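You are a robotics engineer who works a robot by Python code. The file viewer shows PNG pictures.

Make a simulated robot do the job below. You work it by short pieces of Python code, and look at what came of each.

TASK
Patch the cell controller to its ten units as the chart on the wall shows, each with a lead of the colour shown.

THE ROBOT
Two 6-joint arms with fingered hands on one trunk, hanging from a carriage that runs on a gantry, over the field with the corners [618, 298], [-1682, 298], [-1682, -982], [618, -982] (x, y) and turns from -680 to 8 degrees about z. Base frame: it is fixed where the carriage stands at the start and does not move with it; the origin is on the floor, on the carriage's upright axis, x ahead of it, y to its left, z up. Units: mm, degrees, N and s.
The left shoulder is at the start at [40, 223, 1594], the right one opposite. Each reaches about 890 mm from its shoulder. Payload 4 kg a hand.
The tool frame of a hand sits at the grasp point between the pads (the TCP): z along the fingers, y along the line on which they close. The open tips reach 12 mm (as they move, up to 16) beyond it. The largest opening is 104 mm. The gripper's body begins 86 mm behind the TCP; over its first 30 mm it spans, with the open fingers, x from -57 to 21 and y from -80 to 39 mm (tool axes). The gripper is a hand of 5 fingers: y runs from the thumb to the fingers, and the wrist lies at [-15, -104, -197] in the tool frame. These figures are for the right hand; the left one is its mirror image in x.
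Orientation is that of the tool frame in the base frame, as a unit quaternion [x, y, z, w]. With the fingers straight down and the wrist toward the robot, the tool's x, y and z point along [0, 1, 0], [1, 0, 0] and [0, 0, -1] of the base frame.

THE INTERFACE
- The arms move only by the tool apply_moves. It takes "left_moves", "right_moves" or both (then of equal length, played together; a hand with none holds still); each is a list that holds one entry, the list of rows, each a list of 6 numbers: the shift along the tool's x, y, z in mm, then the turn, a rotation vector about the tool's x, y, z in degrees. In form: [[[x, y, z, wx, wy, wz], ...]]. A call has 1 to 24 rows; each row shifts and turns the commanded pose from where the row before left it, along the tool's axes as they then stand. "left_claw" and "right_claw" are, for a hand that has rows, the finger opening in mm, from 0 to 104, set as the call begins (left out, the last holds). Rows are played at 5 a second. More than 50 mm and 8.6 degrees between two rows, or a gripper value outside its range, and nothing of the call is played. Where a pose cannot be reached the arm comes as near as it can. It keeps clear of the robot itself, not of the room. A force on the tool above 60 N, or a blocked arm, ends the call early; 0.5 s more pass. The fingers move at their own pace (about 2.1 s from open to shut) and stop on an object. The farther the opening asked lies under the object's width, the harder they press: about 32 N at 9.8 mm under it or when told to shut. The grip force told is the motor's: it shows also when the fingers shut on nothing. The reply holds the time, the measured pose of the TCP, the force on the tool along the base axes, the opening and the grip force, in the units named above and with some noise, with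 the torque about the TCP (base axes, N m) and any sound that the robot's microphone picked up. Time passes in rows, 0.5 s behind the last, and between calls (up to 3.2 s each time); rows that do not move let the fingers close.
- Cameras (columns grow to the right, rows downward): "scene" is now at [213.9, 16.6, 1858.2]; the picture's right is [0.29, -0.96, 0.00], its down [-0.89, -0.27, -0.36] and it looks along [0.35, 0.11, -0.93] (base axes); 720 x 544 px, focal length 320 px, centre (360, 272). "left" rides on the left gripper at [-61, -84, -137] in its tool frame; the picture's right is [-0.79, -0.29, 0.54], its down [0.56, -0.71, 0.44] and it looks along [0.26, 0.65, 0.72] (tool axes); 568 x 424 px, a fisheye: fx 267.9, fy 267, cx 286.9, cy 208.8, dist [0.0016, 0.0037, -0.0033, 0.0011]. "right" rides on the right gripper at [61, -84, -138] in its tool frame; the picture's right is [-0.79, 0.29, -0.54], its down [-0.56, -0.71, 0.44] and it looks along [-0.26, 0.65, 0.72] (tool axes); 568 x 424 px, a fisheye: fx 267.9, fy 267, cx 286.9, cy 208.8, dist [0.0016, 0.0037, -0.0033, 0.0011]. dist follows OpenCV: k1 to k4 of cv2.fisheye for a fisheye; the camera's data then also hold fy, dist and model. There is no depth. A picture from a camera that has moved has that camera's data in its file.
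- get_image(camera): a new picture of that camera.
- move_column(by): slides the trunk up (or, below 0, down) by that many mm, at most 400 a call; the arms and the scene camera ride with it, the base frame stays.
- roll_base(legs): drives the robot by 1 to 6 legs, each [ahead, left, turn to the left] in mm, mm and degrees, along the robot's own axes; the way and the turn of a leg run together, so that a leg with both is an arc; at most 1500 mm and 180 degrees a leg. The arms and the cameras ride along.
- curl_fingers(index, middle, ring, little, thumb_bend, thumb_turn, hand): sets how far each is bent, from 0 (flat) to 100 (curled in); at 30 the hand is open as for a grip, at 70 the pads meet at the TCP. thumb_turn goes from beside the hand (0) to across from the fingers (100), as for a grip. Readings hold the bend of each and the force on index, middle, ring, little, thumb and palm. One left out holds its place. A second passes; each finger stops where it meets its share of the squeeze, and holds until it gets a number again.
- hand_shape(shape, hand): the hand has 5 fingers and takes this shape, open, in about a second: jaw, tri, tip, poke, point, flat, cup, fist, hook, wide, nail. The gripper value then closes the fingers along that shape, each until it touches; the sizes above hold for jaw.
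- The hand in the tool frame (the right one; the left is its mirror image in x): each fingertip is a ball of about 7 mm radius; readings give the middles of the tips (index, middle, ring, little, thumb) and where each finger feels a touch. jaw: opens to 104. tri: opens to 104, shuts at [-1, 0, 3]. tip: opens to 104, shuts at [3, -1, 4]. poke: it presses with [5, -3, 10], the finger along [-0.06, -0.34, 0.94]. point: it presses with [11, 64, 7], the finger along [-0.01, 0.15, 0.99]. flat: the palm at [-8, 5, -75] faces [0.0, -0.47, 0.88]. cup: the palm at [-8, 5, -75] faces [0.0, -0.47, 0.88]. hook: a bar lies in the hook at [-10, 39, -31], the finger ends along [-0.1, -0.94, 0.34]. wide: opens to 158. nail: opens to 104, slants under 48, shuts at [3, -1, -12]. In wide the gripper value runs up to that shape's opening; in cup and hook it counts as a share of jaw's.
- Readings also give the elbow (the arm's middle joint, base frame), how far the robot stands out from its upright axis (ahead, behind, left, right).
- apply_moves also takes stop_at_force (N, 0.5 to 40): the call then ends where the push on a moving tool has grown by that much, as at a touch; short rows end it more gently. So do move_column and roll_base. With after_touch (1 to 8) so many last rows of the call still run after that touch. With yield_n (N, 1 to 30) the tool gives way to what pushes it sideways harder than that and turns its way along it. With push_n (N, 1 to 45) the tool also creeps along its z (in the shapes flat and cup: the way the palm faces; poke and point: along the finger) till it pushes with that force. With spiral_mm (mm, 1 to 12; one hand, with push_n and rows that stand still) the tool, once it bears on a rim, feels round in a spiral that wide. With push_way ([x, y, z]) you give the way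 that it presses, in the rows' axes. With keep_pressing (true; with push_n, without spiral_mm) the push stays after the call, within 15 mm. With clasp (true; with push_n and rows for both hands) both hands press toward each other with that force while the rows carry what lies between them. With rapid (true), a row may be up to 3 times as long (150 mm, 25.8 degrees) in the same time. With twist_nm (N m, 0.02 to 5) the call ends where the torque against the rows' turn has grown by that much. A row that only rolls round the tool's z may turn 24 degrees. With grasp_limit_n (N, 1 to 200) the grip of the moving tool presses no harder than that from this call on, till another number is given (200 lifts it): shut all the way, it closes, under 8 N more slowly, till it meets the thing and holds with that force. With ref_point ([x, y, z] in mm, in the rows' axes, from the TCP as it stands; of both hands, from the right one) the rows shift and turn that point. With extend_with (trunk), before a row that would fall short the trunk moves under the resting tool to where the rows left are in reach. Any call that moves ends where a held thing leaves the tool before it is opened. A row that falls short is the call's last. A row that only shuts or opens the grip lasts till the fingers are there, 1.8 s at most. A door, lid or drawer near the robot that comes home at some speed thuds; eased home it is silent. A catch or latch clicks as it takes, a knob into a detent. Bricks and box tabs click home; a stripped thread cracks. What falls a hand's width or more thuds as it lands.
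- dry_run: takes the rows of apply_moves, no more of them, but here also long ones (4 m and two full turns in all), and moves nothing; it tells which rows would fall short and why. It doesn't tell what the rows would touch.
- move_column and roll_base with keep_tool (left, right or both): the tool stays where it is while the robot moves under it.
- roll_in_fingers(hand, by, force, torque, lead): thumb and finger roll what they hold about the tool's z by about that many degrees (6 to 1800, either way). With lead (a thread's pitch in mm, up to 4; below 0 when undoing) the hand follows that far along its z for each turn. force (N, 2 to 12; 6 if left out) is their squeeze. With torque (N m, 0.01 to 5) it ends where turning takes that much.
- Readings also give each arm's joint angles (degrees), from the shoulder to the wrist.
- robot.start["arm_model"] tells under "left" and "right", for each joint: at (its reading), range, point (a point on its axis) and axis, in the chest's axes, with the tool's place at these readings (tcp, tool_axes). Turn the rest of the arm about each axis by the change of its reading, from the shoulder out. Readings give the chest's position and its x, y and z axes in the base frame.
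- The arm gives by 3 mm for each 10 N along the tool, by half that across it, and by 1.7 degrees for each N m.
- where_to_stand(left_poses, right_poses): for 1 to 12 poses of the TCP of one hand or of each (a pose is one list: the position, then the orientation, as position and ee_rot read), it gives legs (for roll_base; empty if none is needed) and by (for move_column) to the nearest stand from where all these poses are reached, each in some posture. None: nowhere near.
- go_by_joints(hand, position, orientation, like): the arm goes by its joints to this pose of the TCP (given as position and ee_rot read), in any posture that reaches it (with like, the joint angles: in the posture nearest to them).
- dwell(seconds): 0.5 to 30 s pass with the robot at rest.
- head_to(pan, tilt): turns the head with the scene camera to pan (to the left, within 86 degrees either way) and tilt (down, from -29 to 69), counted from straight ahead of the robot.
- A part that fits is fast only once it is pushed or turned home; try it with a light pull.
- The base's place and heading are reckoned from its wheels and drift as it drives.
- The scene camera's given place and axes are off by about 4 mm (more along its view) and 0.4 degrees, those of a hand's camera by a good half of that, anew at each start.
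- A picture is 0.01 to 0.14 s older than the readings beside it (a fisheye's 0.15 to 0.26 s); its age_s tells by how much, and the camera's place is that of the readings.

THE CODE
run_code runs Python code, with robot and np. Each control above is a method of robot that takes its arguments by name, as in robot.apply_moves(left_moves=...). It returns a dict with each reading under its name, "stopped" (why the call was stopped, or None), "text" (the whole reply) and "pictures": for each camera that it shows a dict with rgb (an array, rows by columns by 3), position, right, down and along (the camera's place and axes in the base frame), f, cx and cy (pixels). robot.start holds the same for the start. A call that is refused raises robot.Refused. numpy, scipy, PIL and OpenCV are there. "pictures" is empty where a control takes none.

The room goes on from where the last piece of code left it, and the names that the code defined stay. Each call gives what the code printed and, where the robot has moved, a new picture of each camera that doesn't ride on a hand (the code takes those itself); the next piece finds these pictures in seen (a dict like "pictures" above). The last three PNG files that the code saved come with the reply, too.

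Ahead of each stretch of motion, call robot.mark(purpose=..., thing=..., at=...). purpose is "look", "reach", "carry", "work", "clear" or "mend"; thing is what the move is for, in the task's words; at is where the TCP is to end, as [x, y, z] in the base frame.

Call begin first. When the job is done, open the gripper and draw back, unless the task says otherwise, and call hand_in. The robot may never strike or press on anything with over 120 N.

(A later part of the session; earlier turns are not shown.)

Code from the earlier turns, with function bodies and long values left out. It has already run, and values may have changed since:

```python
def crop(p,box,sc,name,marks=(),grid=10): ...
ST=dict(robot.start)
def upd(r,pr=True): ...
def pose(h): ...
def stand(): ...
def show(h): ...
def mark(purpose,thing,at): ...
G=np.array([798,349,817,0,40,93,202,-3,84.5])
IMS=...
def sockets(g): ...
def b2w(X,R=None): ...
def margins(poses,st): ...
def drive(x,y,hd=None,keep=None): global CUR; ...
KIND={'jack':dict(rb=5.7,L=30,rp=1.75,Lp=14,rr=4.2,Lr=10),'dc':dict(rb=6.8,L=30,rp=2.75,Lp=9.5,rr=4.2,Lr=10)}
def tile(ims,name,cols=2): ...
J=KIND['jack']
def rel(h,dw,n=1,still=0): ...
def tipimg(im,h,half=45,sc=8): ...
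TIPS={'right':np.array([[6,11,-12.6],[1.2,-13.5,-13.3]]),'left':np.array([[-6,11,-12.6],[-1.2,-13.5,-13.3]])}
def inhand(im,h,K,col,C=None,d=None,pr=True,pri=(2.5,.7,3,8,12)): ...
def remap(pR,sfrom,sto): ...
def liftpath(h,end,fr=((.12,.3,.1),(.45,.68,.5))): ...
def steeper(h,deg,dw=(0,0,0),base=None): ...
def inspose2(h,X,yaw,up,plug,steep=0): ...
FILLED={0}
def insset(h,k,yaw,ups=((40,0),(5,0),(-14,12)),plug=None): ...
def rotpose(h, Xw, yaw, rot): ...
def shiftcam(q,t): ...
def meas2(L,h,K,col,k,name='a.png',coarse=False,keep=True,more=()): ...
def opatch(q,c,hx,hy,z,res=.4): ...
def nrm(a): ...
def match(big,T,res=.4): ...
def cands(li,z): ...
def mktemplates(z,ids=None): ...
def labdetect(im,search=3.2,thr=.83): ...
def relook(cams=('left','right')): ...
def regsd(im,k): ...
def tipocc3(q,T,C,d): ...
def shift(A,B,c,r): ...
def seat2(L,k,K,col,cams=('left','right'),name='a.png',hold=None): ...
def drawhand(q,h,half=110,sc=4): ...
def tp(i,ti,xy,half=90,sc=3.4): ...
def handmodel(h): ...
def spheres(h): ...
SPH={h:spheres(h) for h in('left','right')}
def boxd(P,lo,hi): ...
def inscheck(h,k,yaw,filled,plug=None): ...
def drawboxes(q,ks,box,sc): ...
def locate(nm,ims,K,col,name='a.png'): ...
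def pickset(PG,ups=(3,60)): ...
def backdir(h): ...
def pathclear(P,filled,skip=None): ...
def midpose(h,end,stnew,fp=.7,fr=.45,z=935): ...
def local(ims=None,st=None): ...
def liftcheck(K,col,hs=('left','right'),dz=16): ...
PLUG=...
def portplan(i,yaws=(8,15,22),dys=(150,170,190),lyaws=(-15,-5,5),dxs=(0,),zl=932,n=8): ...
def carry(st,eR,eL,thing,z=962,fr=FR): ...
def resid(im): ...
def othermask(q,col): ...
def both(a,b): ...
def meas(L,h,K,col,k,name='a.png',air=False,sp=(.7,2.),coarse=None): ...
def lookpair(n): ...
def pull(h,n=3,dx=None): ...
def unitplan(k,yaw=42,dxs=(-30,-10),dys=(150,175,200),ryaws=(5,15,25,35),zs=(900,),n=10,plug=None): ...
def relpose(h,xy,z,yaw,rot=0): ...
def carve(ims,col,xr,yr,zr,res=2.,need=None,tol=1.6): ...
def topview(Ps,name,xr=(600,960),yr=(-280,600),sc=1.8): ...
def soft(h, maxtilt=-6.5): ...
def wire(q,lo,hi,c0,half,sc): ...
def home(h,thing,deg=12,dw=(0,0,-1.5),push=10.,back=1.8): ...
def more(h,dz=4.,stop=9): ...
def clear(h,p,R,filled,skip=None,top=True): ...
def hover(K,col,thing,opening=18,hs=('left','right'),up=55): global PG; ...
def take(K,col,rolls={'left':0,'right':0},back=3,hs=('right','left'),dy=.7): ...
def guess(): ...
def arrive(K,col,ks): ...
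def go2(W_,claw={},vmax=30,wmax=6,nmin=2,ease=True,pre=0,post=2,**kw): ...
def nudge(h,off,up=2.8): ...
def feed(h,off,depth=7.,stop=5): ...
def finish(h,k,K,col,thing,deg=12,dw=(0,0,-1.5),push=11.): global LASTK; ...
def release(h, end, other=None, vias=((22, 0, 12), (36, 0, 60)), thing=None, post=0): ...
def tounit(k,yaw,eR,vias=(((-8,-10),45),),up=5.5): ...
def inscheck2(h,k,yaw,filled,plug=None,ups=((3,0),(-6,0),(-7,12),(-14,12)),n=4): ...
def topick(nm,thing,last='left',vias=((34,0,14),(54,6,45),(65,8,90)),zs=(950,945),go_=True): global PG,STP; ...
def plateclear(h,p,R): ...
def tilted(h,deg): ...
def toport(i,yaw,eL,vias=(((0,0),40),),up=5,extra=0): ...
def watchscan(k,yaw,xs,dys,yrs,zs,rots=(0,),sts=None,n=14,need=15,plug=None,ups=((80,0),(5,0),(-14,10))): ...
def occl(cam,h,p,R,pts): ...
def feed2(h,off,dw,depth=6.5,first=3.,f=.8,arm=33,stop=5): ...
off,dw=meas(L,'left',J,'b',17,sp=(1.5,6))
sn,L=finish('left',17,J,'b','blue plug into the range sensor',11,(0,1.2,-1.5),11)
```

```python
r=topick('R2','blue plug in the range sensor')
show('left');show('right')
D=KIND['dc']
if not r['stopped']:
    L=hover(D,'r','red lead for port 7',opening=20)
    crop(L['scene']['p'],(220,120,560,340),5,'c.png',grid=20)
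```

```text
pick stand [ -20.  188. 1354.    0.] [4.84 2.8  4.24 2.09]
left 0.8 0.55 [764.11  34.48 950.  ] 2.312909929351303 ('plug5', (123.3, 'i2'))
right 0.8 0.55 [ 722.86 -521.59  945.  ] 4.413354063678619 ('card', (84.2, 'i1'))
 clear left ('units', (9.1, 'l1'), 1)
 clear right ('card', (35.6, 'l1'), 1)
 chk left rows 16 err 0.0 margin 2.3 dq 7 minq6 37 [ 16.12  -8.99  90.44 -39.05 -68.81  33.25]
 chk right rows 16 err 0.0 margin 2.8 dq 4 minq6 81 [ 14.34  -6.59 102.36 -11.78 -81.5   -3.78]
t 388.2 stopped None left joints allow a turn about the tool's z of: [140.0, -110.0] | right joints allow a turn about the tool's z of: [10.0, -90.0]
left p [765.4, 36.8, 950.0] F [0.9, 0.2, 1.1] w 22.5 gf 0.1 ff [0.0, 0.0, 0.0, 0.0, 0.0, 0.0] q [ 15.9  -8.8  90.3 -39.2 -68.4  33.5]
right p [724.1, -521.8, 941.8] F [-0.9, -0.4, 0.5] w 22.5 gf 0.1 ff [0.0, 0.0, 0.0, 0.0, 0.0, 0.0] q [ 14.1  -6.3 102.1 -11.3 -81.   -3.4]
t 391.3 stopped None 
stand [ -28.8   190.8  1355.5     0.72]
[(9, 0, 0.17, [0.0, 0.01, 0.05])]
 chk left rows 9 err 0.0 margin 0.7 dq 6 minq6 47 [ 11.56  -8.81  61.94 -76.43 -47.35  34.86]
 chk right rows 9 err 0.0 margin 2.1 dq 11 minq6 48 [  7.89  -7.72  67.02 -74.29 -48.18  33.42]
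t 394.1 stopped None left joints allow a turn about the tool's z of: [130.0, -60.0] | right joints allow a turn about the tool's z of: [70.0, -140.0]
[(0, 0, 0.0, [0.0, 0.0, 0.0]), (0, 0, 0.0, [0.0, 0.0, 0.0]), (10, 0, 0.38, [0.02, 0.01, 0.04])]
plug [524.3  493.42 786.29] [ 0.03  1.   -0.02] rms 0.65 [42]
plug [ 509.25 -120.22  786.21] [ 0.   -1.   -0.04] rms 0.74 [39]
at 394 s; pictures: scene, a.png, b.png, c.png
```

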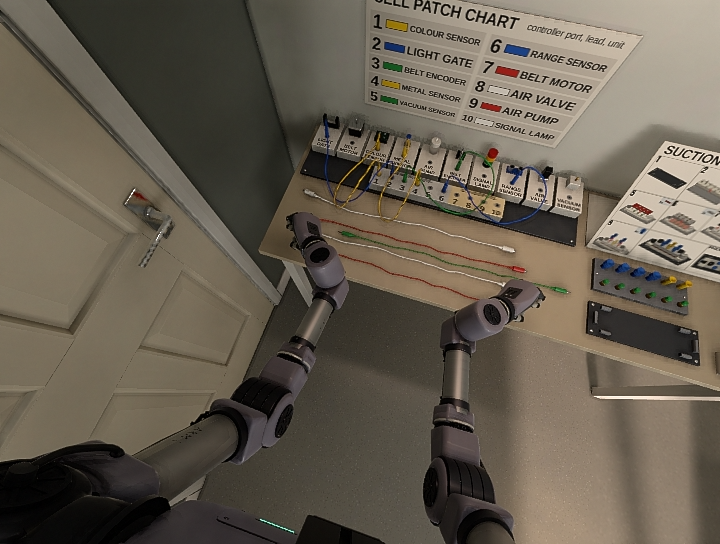

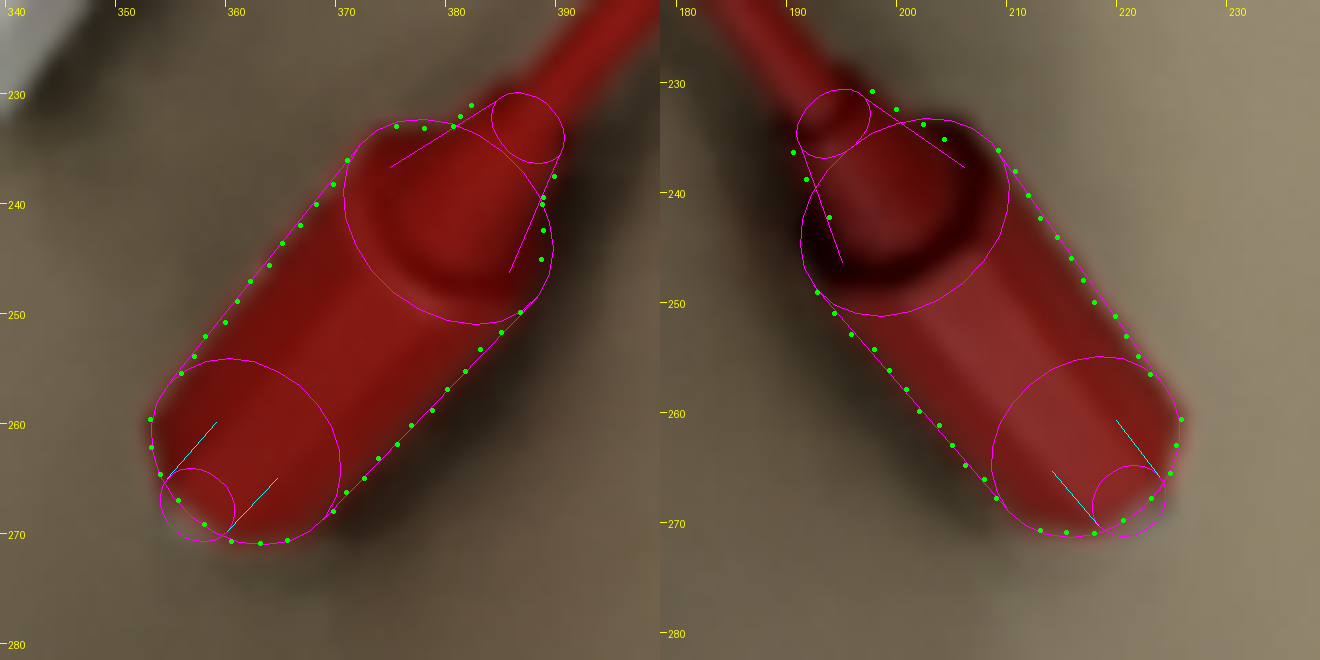

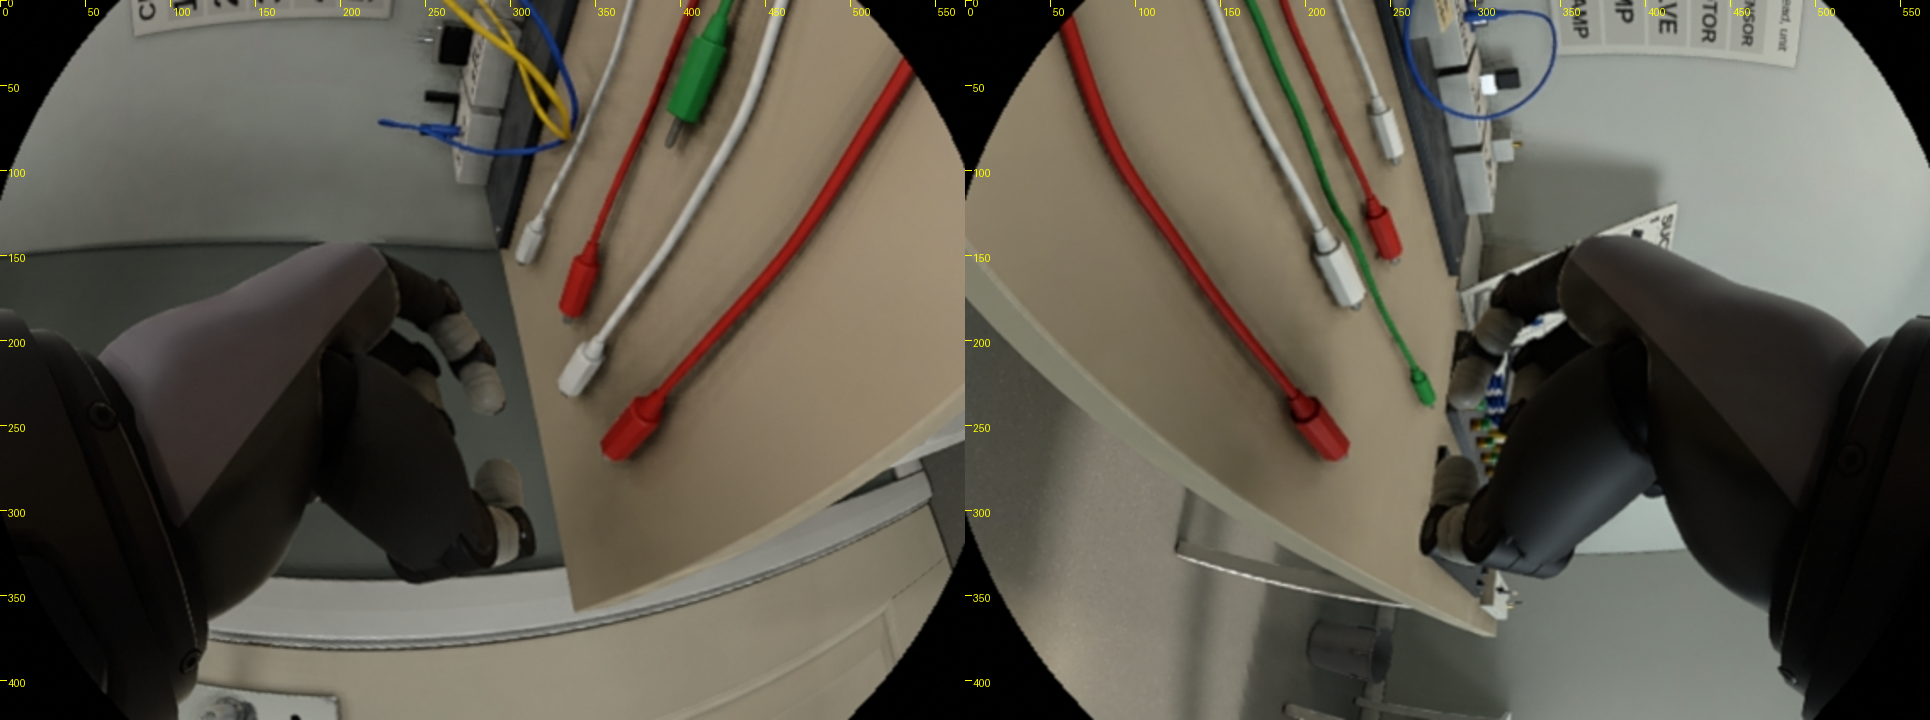

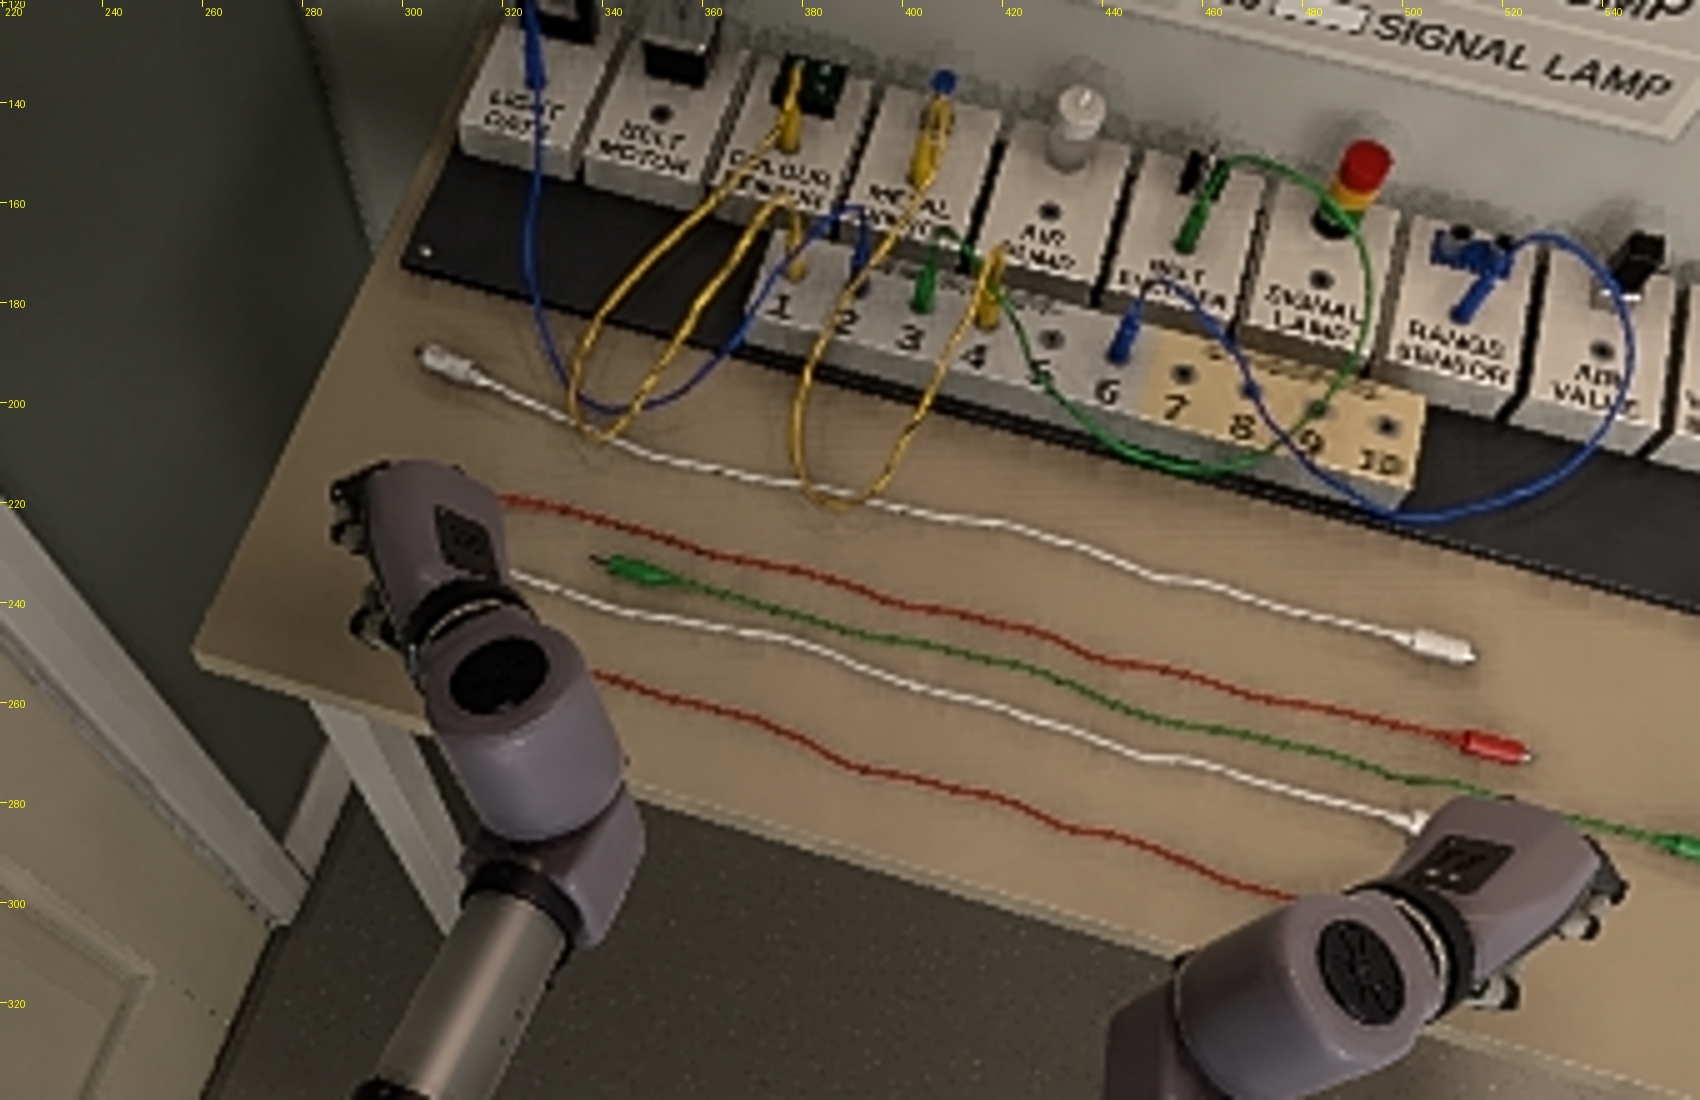

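```python
print(take(D,'r',back=5))
for h in('left','right'): print(ST[h+'_touch'],np.array(ST[h+'_fingertips'])[[0,4]])
```

```text
chk right rows 5 err 0.0 margin 3.3 dq 5 minq6 45 [ 10.65  -5.96  53.37 -82.59 -45.32  47.92]
 chk left rows 5 err 0.0 margin 2.3 dq 4 minq6 44 [ 14.31  -7.1   48.07 -85.63 -43.94  49.69]
t 396.6 stopped None left joints allow a turn about the tool's z of: [110.0, -40.0] | right joints allow a turn about the tool's z of: [40.0, -120.0]
right p [507.4, -127.6, 785.2] F [-0.6, 0.5, 0.2] w 21.0 gf 0.0 ff [0.0, 0.0, 0.1, 0.1, 0.0, 0.0] q [ 10.6  -5.8  53.4 -82.2 -45.2  47.4]
[[ 526.   -116.37  791.3 ]
 [ 490.46 -116.72  791.17]]
left p [525.2, 502.8, 785.7] F [-0.1, 0.1, -0.4] w 19.4 gf 0.2 ff [0.1, 0.0, 0.1, 0.0, 0.0, 0.0] q [ 14.4  -6.9  47.7 -85.8 -43.9  50.2]
[[542.66 490.48 791.52]
 [508.13 490.73 790.86]]
right pressed tips z [787.98 788.35] F [-0.9, 0.1, 6.0] ff [4.1, 0.1, 0.1, 0.0, 2.0, 0.1] contact at [ 509.1 -116.3] None
right shut tips z [786.64 788.2 ] w 10.9 ff [8.9, 0.0, 0.1, 0.0, 3.6, 0.1] None
left pressed tips z [788.38 789.05] F [-2.0, -0.1, 6.6] ff [2.8, 0.0, 0.0, 0.0, 3.4, 0.1] contact at [514.58 492.71] None
left shut tips z [786.38 788.58] w 11.4 ff [9.3, 0.1, 0.0, 0.0, 3.4, 0.0] None
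t 404.7 stopped None left joints allow a turn about the tool's z of: [110.0, -40.0] | right joints allow a turn about the tool's z of: [50.0, -120.0]
left p [524.0, 500.4, 794.1] F [0.1, 0.1, 0.3] w 8.6 gf 5.3 ff [4.5, 0.0, 0.1, 0.1, 4.4, 0.1] q [ 13.9  -7.6  50.2 -84.2 -44.6  47. ]
 inhand C [-2.29 -1.08 -8.67] d [0.65 0.16 0.74] along 3.5 below tips 2.0 e off -0.0 tilt n 1.8 e 3.0
right p [507.8, -124.3, 794.5] F [-0.5, 0.2, -0.5] w 8.7 gf 6.0 ff [4.4, 0.1, 0.0, 0.1, 4.4, 0.0] q [ 10.   -6.4  56.1 -80.9 -45.8  44.7]
 inhand C [ 0.47 -0.21 -7.67] d [-0.71  0.04  0.7 ] along 4.6 below tips 1.4 e off 1.1 tilt n -1.3 e -4.4
True
[[-4.8, 5.3, -12.2], None, None, None, [-2.0, -7.1, -13.4]] [[ -6.1  10.7 -12.4]
 [ -0.2 -13.3 -12.8]]
[[4.5, 4.9, -10.7], None, None, None, [0.8, -6.5, -13.3]] [[  6.6   9.9 -11.6]
 [ -1.4 -12.5 -12.3]]
at 405 s; pictures: scene, a.png
```

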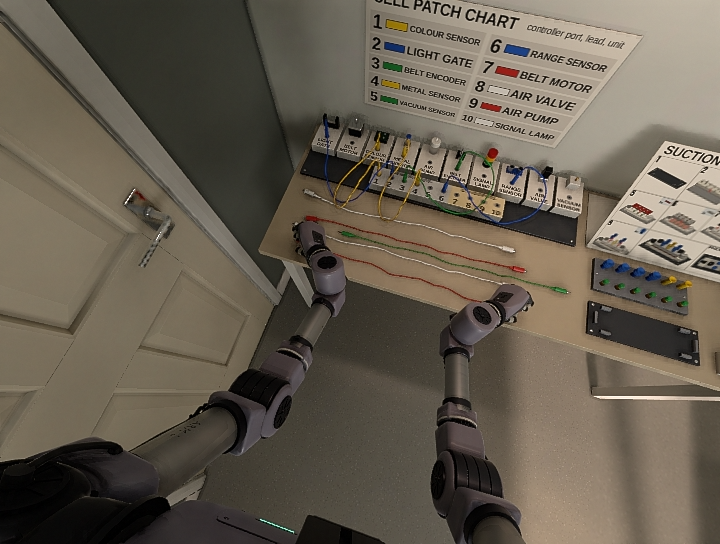

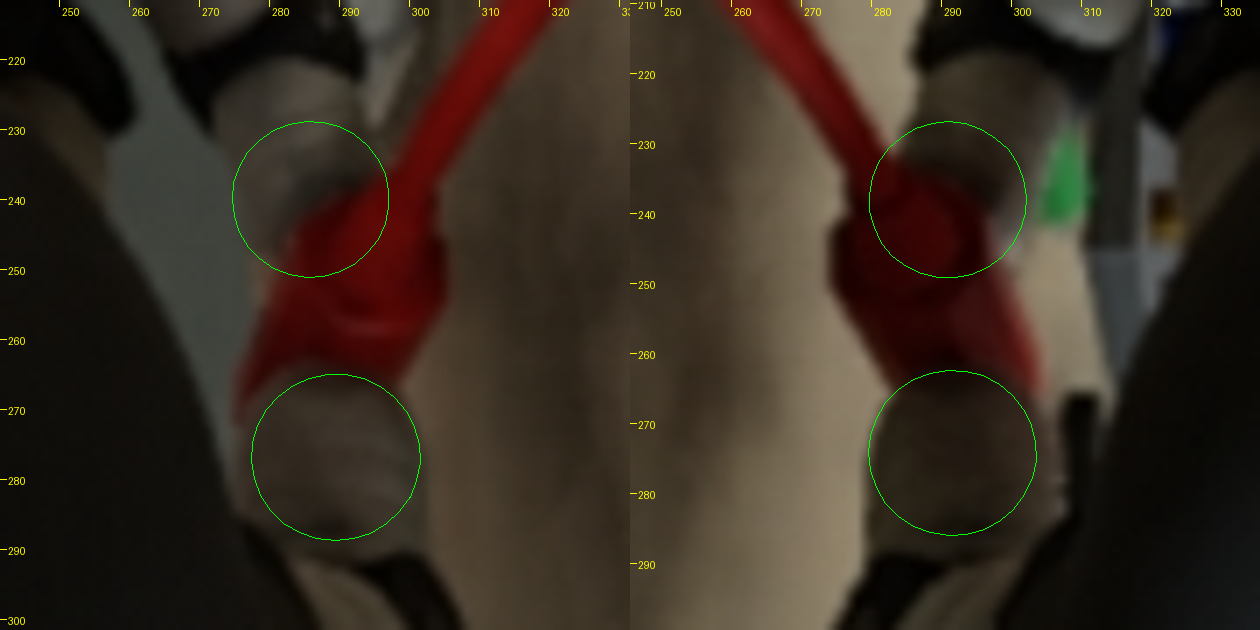

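```python
KK=D;guess();X=sockets(G)
st=(142,138,stand()[2],0)
eR=inspose2('right',X[6],6,7,PLUG['right']);eL=rotpose('left',(795,273,938),20,0)
print(margins(insset('right',6,6,((80,0),(5,0),(-9.5,12)),PLUG['right']),st),margins([('left',*eL)],st))
def carry(st,eR,eL,thing,z=962,fr=((.09,.25,.2),(.38,.6,.58)),vmax=23,wmax=5):
    E={'right':eR,'left':eL};Wp={}
    for h in E:
        p,R=remap(E[h],st,stand());p=p.copy();p[2]+=z-(p+R@TIPS[h].mean(0))[2];Wp[h]=liftpath(h,(p,R),fr)
    mark('carry',thing,eR[0])
    r=go2(Wp,vmax=vmax,wmax=wmax,post=1)
    for h in E: show(h)
    if r['stopped']: return False
    r=drive(st[0],st[1],st[3]);return not r['stopped']
ok=carry(st,eR,eL,'red lead to port 7');print(ok)
if ok: L=arrive(D,'r',(11,6))
```

```text
[4.74 7.84 3.92] [3.51]
 chk right rows 22 err 0.0 margin 2.1 dq 9 minq6 46 [ 30.79 -11.24  72.    26.12 -64.02  21.29]
 chk left rows 22 err 0.0 margin 1.5 dq 7 minq6 44 [ 22.09  -9.67  84.02   4.98 -58.11  45.44]
t 409.8 stopped None left joints allow a turn about the tool's z of: [110.0, -110.0] | right joints allow a turn about the tool's z of: [90.0, -60.0]
right p [623.1, 167.6, 951.6] F [0.2, 0.0, 0.0] w 7.9 gf 5.4 ff [4.8, 0.0, 0.1, 0.0, 4.8, 0.0] q [ 30.9 -11.   72.1  26.3 -64.3  21.2]
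left p [623.4, 327.5, 951.8] F [-0.4, 0.4, 0.0] w 8.5 gf 5.3 ff [4.6, 0.0, 0.0, 0.0, 4.6, 0.0] q [ 22.2  -9.7  84.1   5.2 -58.2  45.5]
t 411.7 stopped None 
stand [ 145.4   140.8  1355.1     0.11]
True
[(7, 11, 0.35, [-0.24, 0.41, 0.14]), (3, 12, 0.26, [0.14, -0.29, -0.13]), (5, 0, 0.31, [-0.03, -0.09, 0.02])]
left p [800.5, 271.1, 952.0] F [-0.8, 0.5, -0.3] w 8.8 gf 5.8 ff [5.0, 0.1, 0.0, 0.0, 5.1, 0.1] q [ 22.2  -9.7  84.1   5.2 -58.2  45.5]
left tip-socket [ -86.5  -183.01  115.62] sd [0.28 0.44 0.33] lean [2.02 1.87] | along 4.1 below 1.8 tilt n -1.3 e 2.5 rms 0.73 [24, 35]
left tip-socket [ -86.5  -182.98  115.61] sd [0.28 0.44 0.33] lean [2.03 1.92] | along 4.1 below 1.8 tilt n -1.4 e 2.6 rms 0.74 [24, 35]
right p [798.7, 109.6, 951.8] F [0.8, -0.5, -0.2] w 8.0 gf 5.4 ff [5.2, 0.0, 0.0, 0.0, 5.3, 0.0] q [ 30.9 -11.   72.   26.3 -64.2  21.1]
right tip-socket [  4.96   1.57 117.25] sd [0.27 0.3  0.24] lean [2.11 3.25] | along -0.3 below 0.6 tilt n -0.9 e 2.4 rms 0.91 [27, 29]
right tip-socket [  4.93   1.59 117.26] sd [0.28 0.3  0.24] lean [2.08 3.31] | along -0.3 below 0.6 tilt n -0.8 e 2.4 rms 0.91 [27, 29]
at 412 s; pictures: scene, a.png, b.png
```

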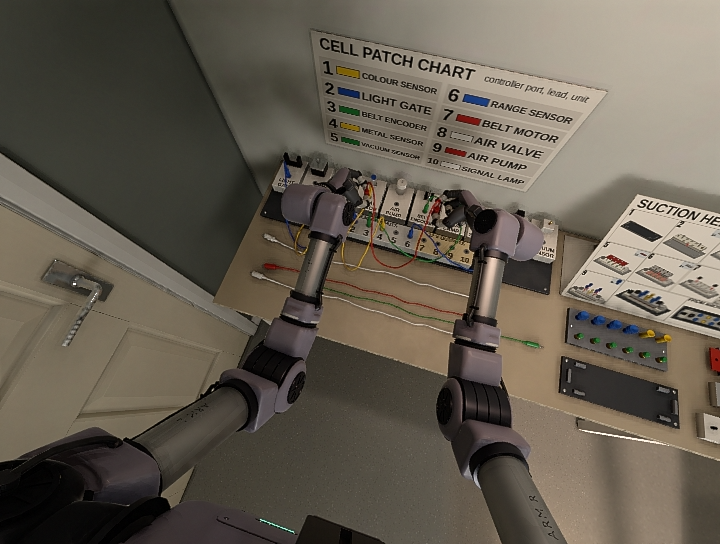

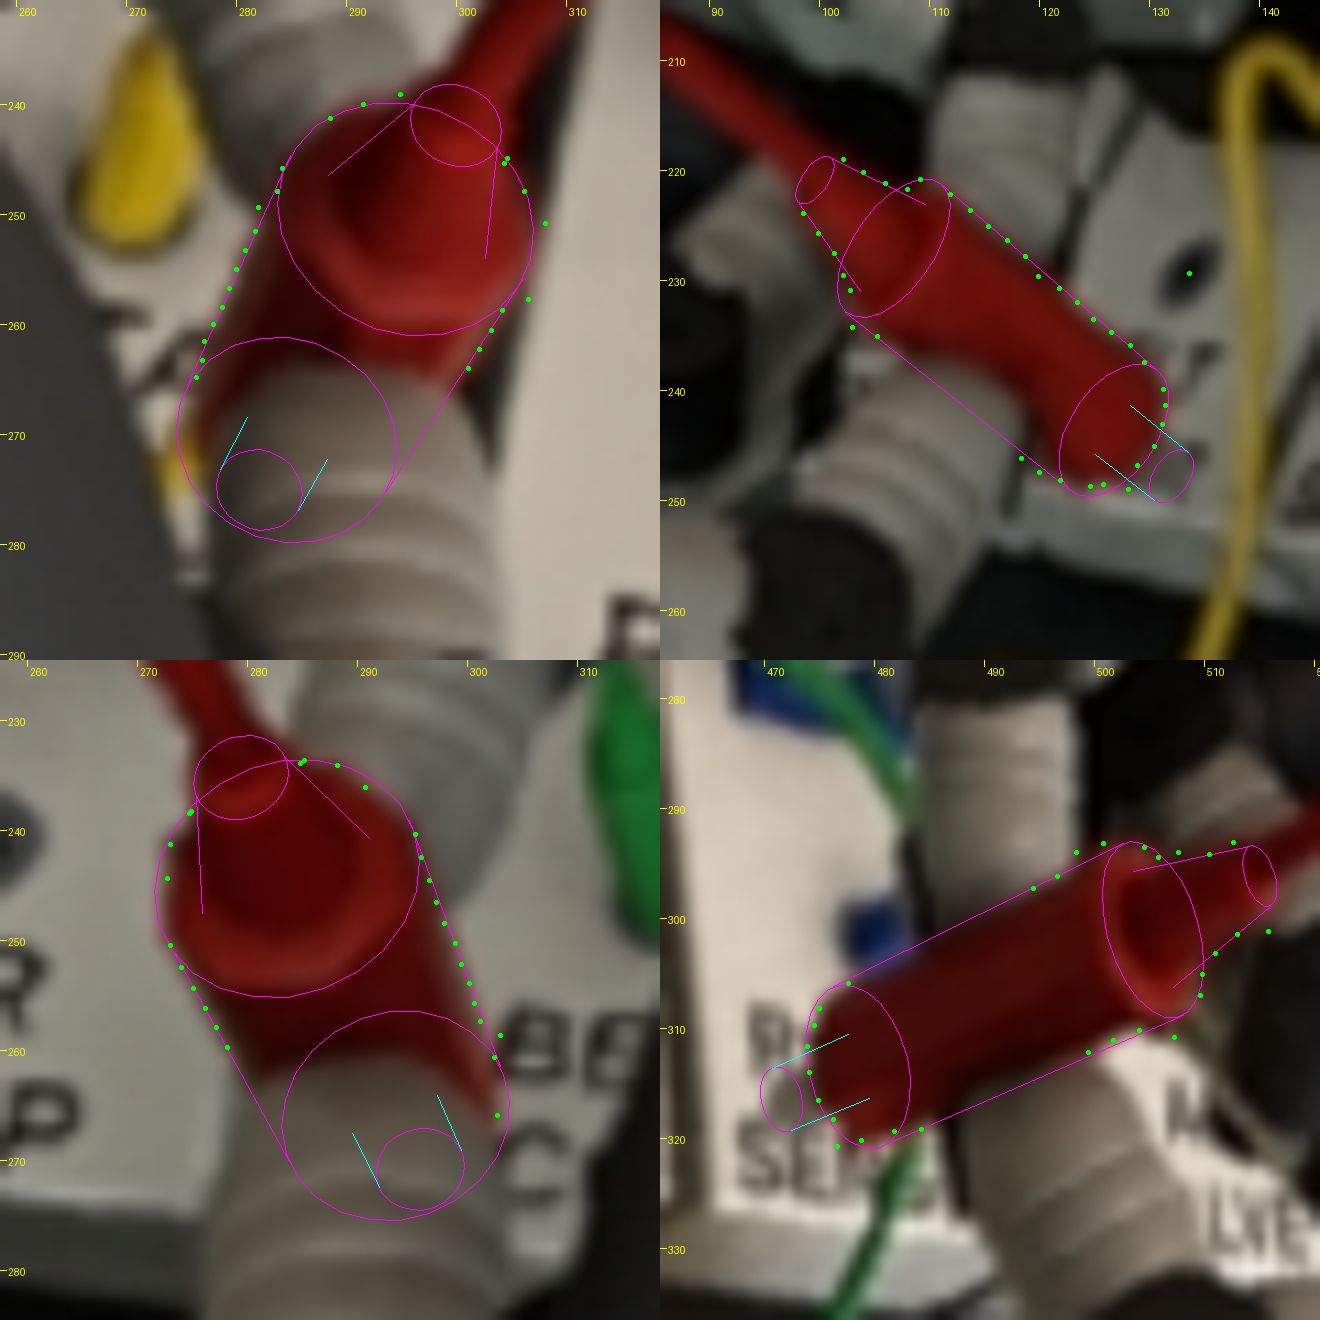

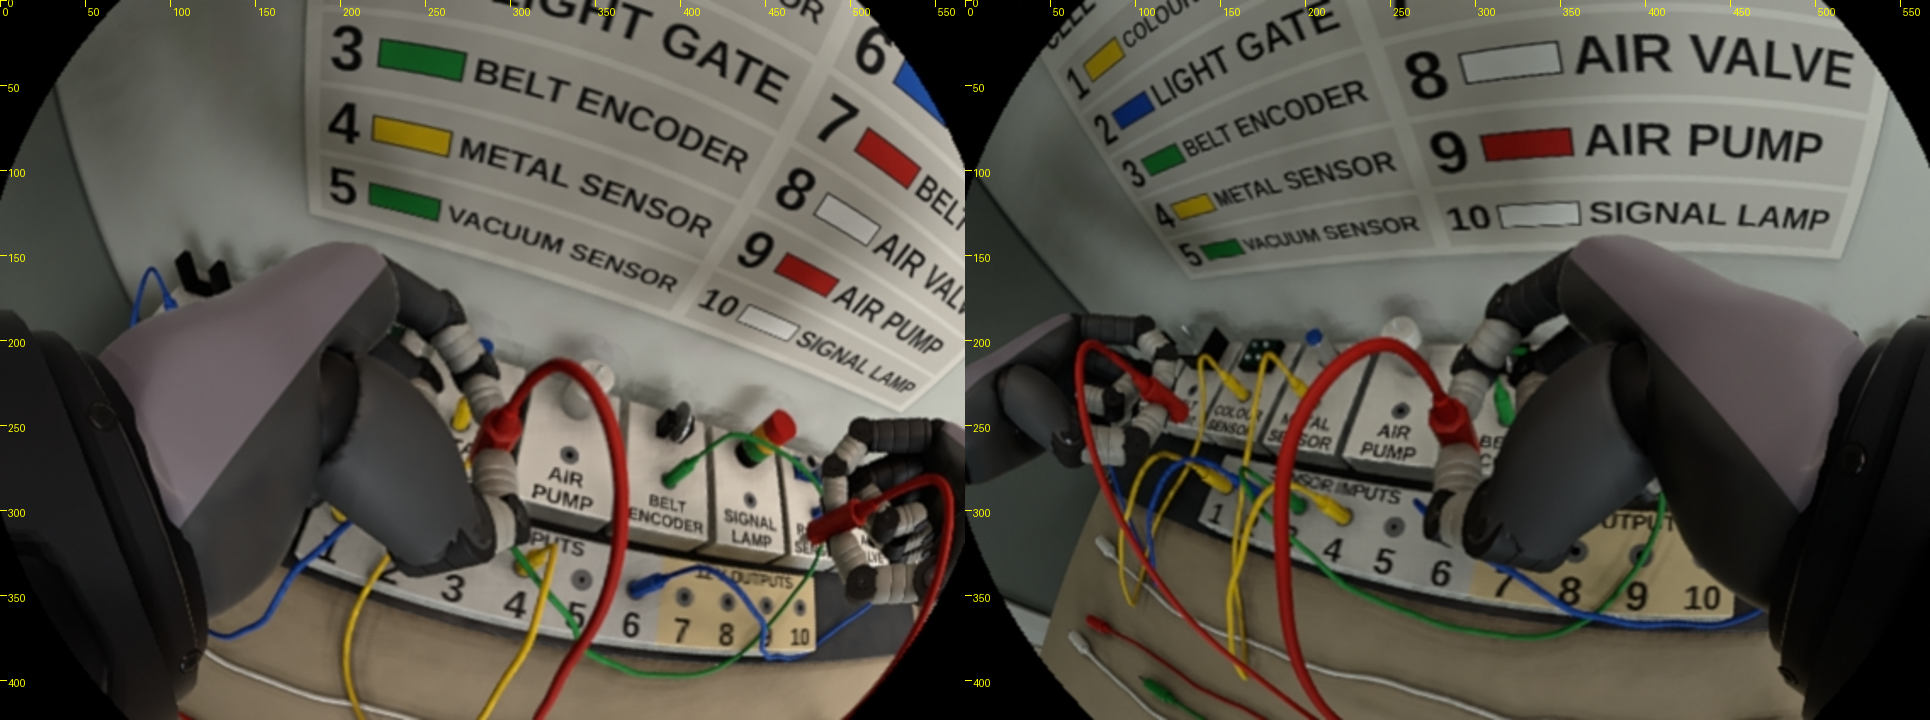

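```python
C,d=inhand(L['right'],'right',D,'r');C,d=inhand(L['left'],'left',D,'r')
prev=[im for im in IMS if im['cam']=='right'][-2]
tile([tipimg(prev,'right',35,9),tipimg(L['right'],'right',35,9)],'a.png')
print(ST['right_touch'],np.array(ST['right_fingertips'])[[0,4]])
Pb=carve([L['scene'],L['left']],'b',(730,830),(-60,150),(785,920),2.)
Pg=carve([L['scene'],L['left']],'g',(720,900),(-20,200),(785,920),2.)
topview([(Pb,(80,140,255)),(Pg,(60,255,90))],'b.png',xr=(700,940),yr=(-160,260),sc=2.4)
for ex in(0,3,6):
  for ups in(((3,0),),((-4,0),),((-9.5,10),),((-9.5,14),)):
    print(ex,ups,inscheck2('right',6,6,FILLED,tilted('right',ex),ups,3))
```

```text
inhand C [ 1.92 -0.5  -7.64] d [-0.68  0.09  0.73] along 4.7 below tips 1.8 e off 0.8 tilt n 0.7 e -1.1
 inhand C [-2.   -1.24 -7.06] d [0.67 0.12 0.73] along 4.9 below tips 2.6 e off 0.1 tilt n 0.9 e 0.6
[[5.4, 5.1, -11.8], None, None, None, [1.3, -7.5, -12.2]] [[  6.6   9.9 -11.6]
 [  0.8 -12.8 -13. ]]
0 ((3, 0),) [('ctrl', (6.3, 'l1')), ('units', (21.5, 'l1')), ('plug5', (26.6, 'i3'))]
0 ((-4, 0),) [('ctrl', (-0.7, 'l1')), ('units', (17.3, 'l1')), ('plug5', (26.6, 'i3'))]
0 ((-9.5, 10),) [('ctrl', (4.5, 'l1')), ('units', (14.1, 'i2')), ('plug5', (26.6, 'i3'))]
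0 ((-9.5, 14),) [('ctrl', (6.2, 't3')), ('units', (14.2, 'i2')), ('plug5', (26.7, 'i3'))]
3 ((3, 0),) [('ctrl', (9.5, 'l1')), ('units', (23.4, 'l1')), ('plug5', (25.3, 'i3'))]
3 ((-4, 0),) [('ctrl', (2.5, 'l1')), ('units', (18.2, 'i2')), ('plug5', (25.3, 'i3'))]
3 ((-9.5, 10),) [('ctrl', (6.2, 't3')), ('units', (14.3, 'i2')), ('plug5', (25.4, 'i3'))]
3 ((-9.5, 14),) [('ctrl', (6.2, 't3')), ('units', (14.4, 'i2')), ('plug5', (25.4, 'i3'))]
6 ((3, 0),) [('ctrl', (12.6, 'l1')), ('plug5', (24.0, 'i3')), ('units', (24.3, 'i2'))]
6 ((-4, 0),) [('ctrl', (5.6, 'l1')), ('units', (18.4, 'i2')), ('plug5', (24.0, 'i3'))]
6 ((-9.5, 10),) [('ctrl', (6.2, 't3')), ('units', (14.4, 'i2')), ('plug5', (24.1, 'i3'))]
6 ((-9.5, 14),) [('ctrl', (6.2, 't3')), ('units', (14.5, 'i2')), ('plug5', (24.2, 'i3'))]
at 412 s; pictures: a.png, b.png
```

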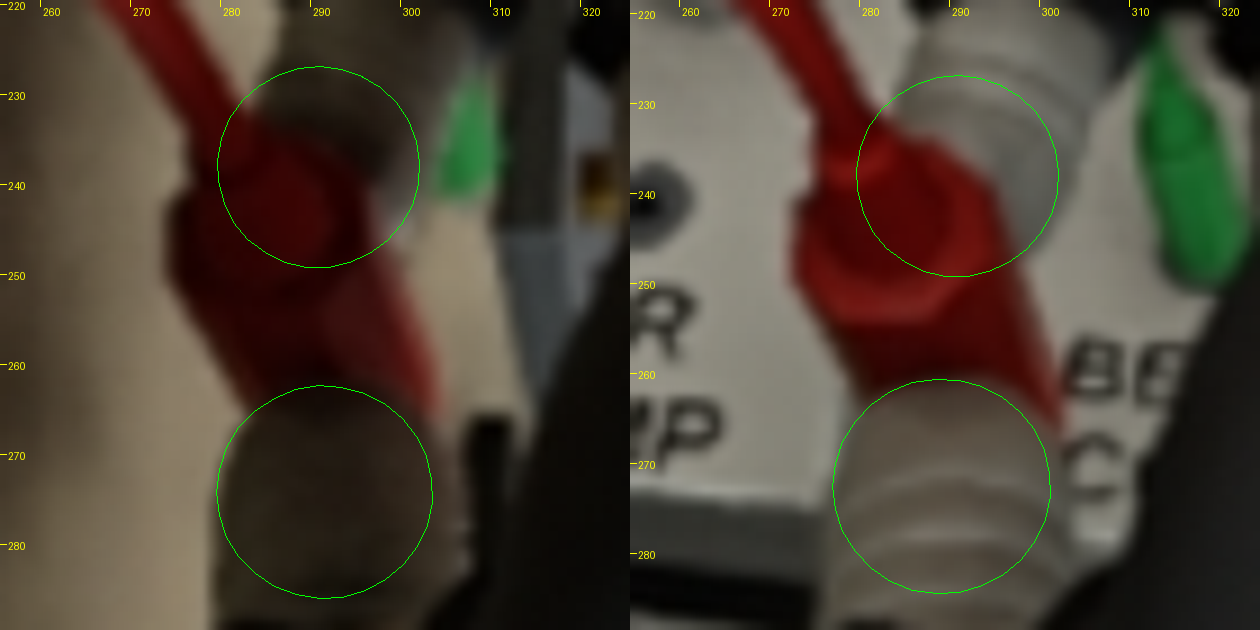

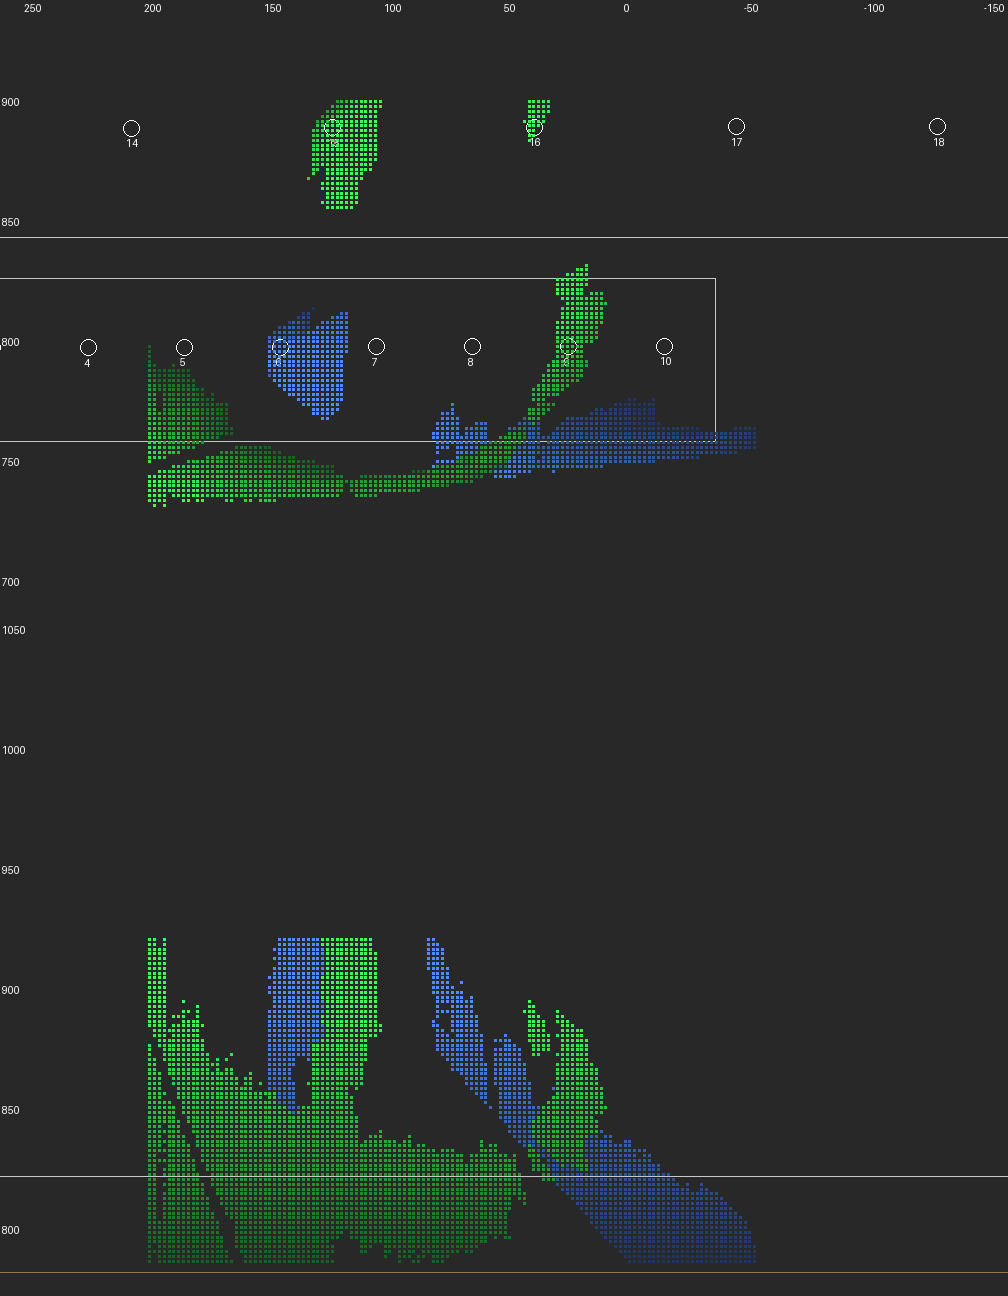

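```python
def parts(h,p,R,names=('t3','t2','t1','i3','i2','i1','l1','l2')):
    P_,Rr,N=SPH[h];pw,Rw=b2w(p,R);Pw=P_@Rw.T+pw
    for n in names:
        ix=[i for i,x in enumerate(N) if x==n];print(n,np.round(Pw[ix[0]]),np.round(Pw[ix[-1]]),'r',Rr[ix[0]])
pl=tilted('right',3)
parts('right',*inspose2('right',X[6],6,3,pl))
print(inscheck2('right',6,6,FILLED,pl,((3,0),),6))
for dx in(18,24,30): print(dx,clear('right',*inspose2('right',X[6]+[dx,0,0],6,25,pl),FILLED)[:3],margins([('right',*inspose2('right',X[6]+[dx,0,0],6,u,pl)) for u in(62,25)],stand()))
```

```text
t3 [787. 102. 848.] [766. 101. 850.] r 9.0
t2 [766. 101. 850.] [758.  76. 882.] r 11.0
t1 [758.  76. 882.] [777.  54. 916.] r 15.0
i3 [807. 105. 847.] [825. 104. 849.] r 7.5
i2 [825. 104. 849.] [844.  93. 862.] r 8.5
i1 [844.  93. 862.] [839.  67. 893.] r 10.0
l1 [814.  44. 839.] [829.  18. 860.] r 9.5
l2 [795.  44. 843.] [814.  44. 839.] r 8.5
[('ctrl', (9.5, 'l1')), ('units', (23.4, 'l1')), ('plug5', (25.3, 'i3')), ('plug15', (35.9, 'i1')), ('orn15', (66.0, 'i1')), ('plug17', (68.9, 'p3'))]
18 [('plug5', (29.9, 't3')), ('ctrl', (32.3, 'l1')), ('units', (32.4, 'l1'))] [5.63 7.27]
24 [('plug15', (29.2, 'i2')), ('plug5', (29.5, 't2')), ('units', (31.6, 'l1'))] [6.38 6.48]
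30 [('plug15', (25.0, 'i2')), ('plug5', (29.1, 't2')), ('units', (31.5, 'l1'))] [7.15 5.15]
at 412 s; pictures: none, as the robot has not moved
```

```python
mark('carry','red plug to port 7',inspose2('right',X[6],6,-4,tilted('right',3))[0])
r=toport(6,6,rotpose('left',(795,270,936),20,0),vias=(((24,0),70),((24,0),28)),up=4.5,extra=3)
L=relook();off,dw=meas(L,'right',D,'r',6)
tile([crop(L[c]['p'],(0,0,568,424),1.7,None,grid=50) for c in('left','right')],'b.png')
```

```text
clear right ('ctrl', (11.0, 'l1'), 9)
 clear left ('plug0', (58.9, 'l1'), 9)
 chk right rows 9 err 0.0 margin 4.5 dq 6 minq6 46 [ 34.82 -10.65  47.26  26.05 -47.3   12.  ]
 chk left rows 9 err 0.0 margin 2.5 dq 1 minq6 53 [ 21.23 -10.13  80.19   4.93 -53.47  44.72]
t 415.2 stopped None left joints allow a turn about the tool's z of: [100.0, -110.0] | right joints allow a turn about the tool's z of: [50.0, -30.0]
right p [795.9, 110.0, 835.0] F [0.6, -0.2, 0.3] w 8.0 gf 5.7 ff [5.4, 0.0, 0.0, 0.0, 5.4, 0.1] q [ 34.8 -10.8  46.9  25.9 -46.9  12. ]
[(2, 7, 0.27, [-0.64, -0.25, -0.01]), (2, 12, 0.98, [0.86, 0.3, -0.3])]
right tip-socket [ 2.08 -0.35  1.31] sd [0.38 0.41 0.44] lean [ 0.37 -4.06] | along 0.1 below 0.7 tilt n -1.8 e 2.3 rms 0.74 [26, 18]
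   by the in-air lie [2.07 0.5  1.95] | rear moved px [0.86 1.16] tips moved [ 0.   0.   0.  -1.2  0.6 -0.3]
at 415 s; pictures: scene, a.png, b.png
```

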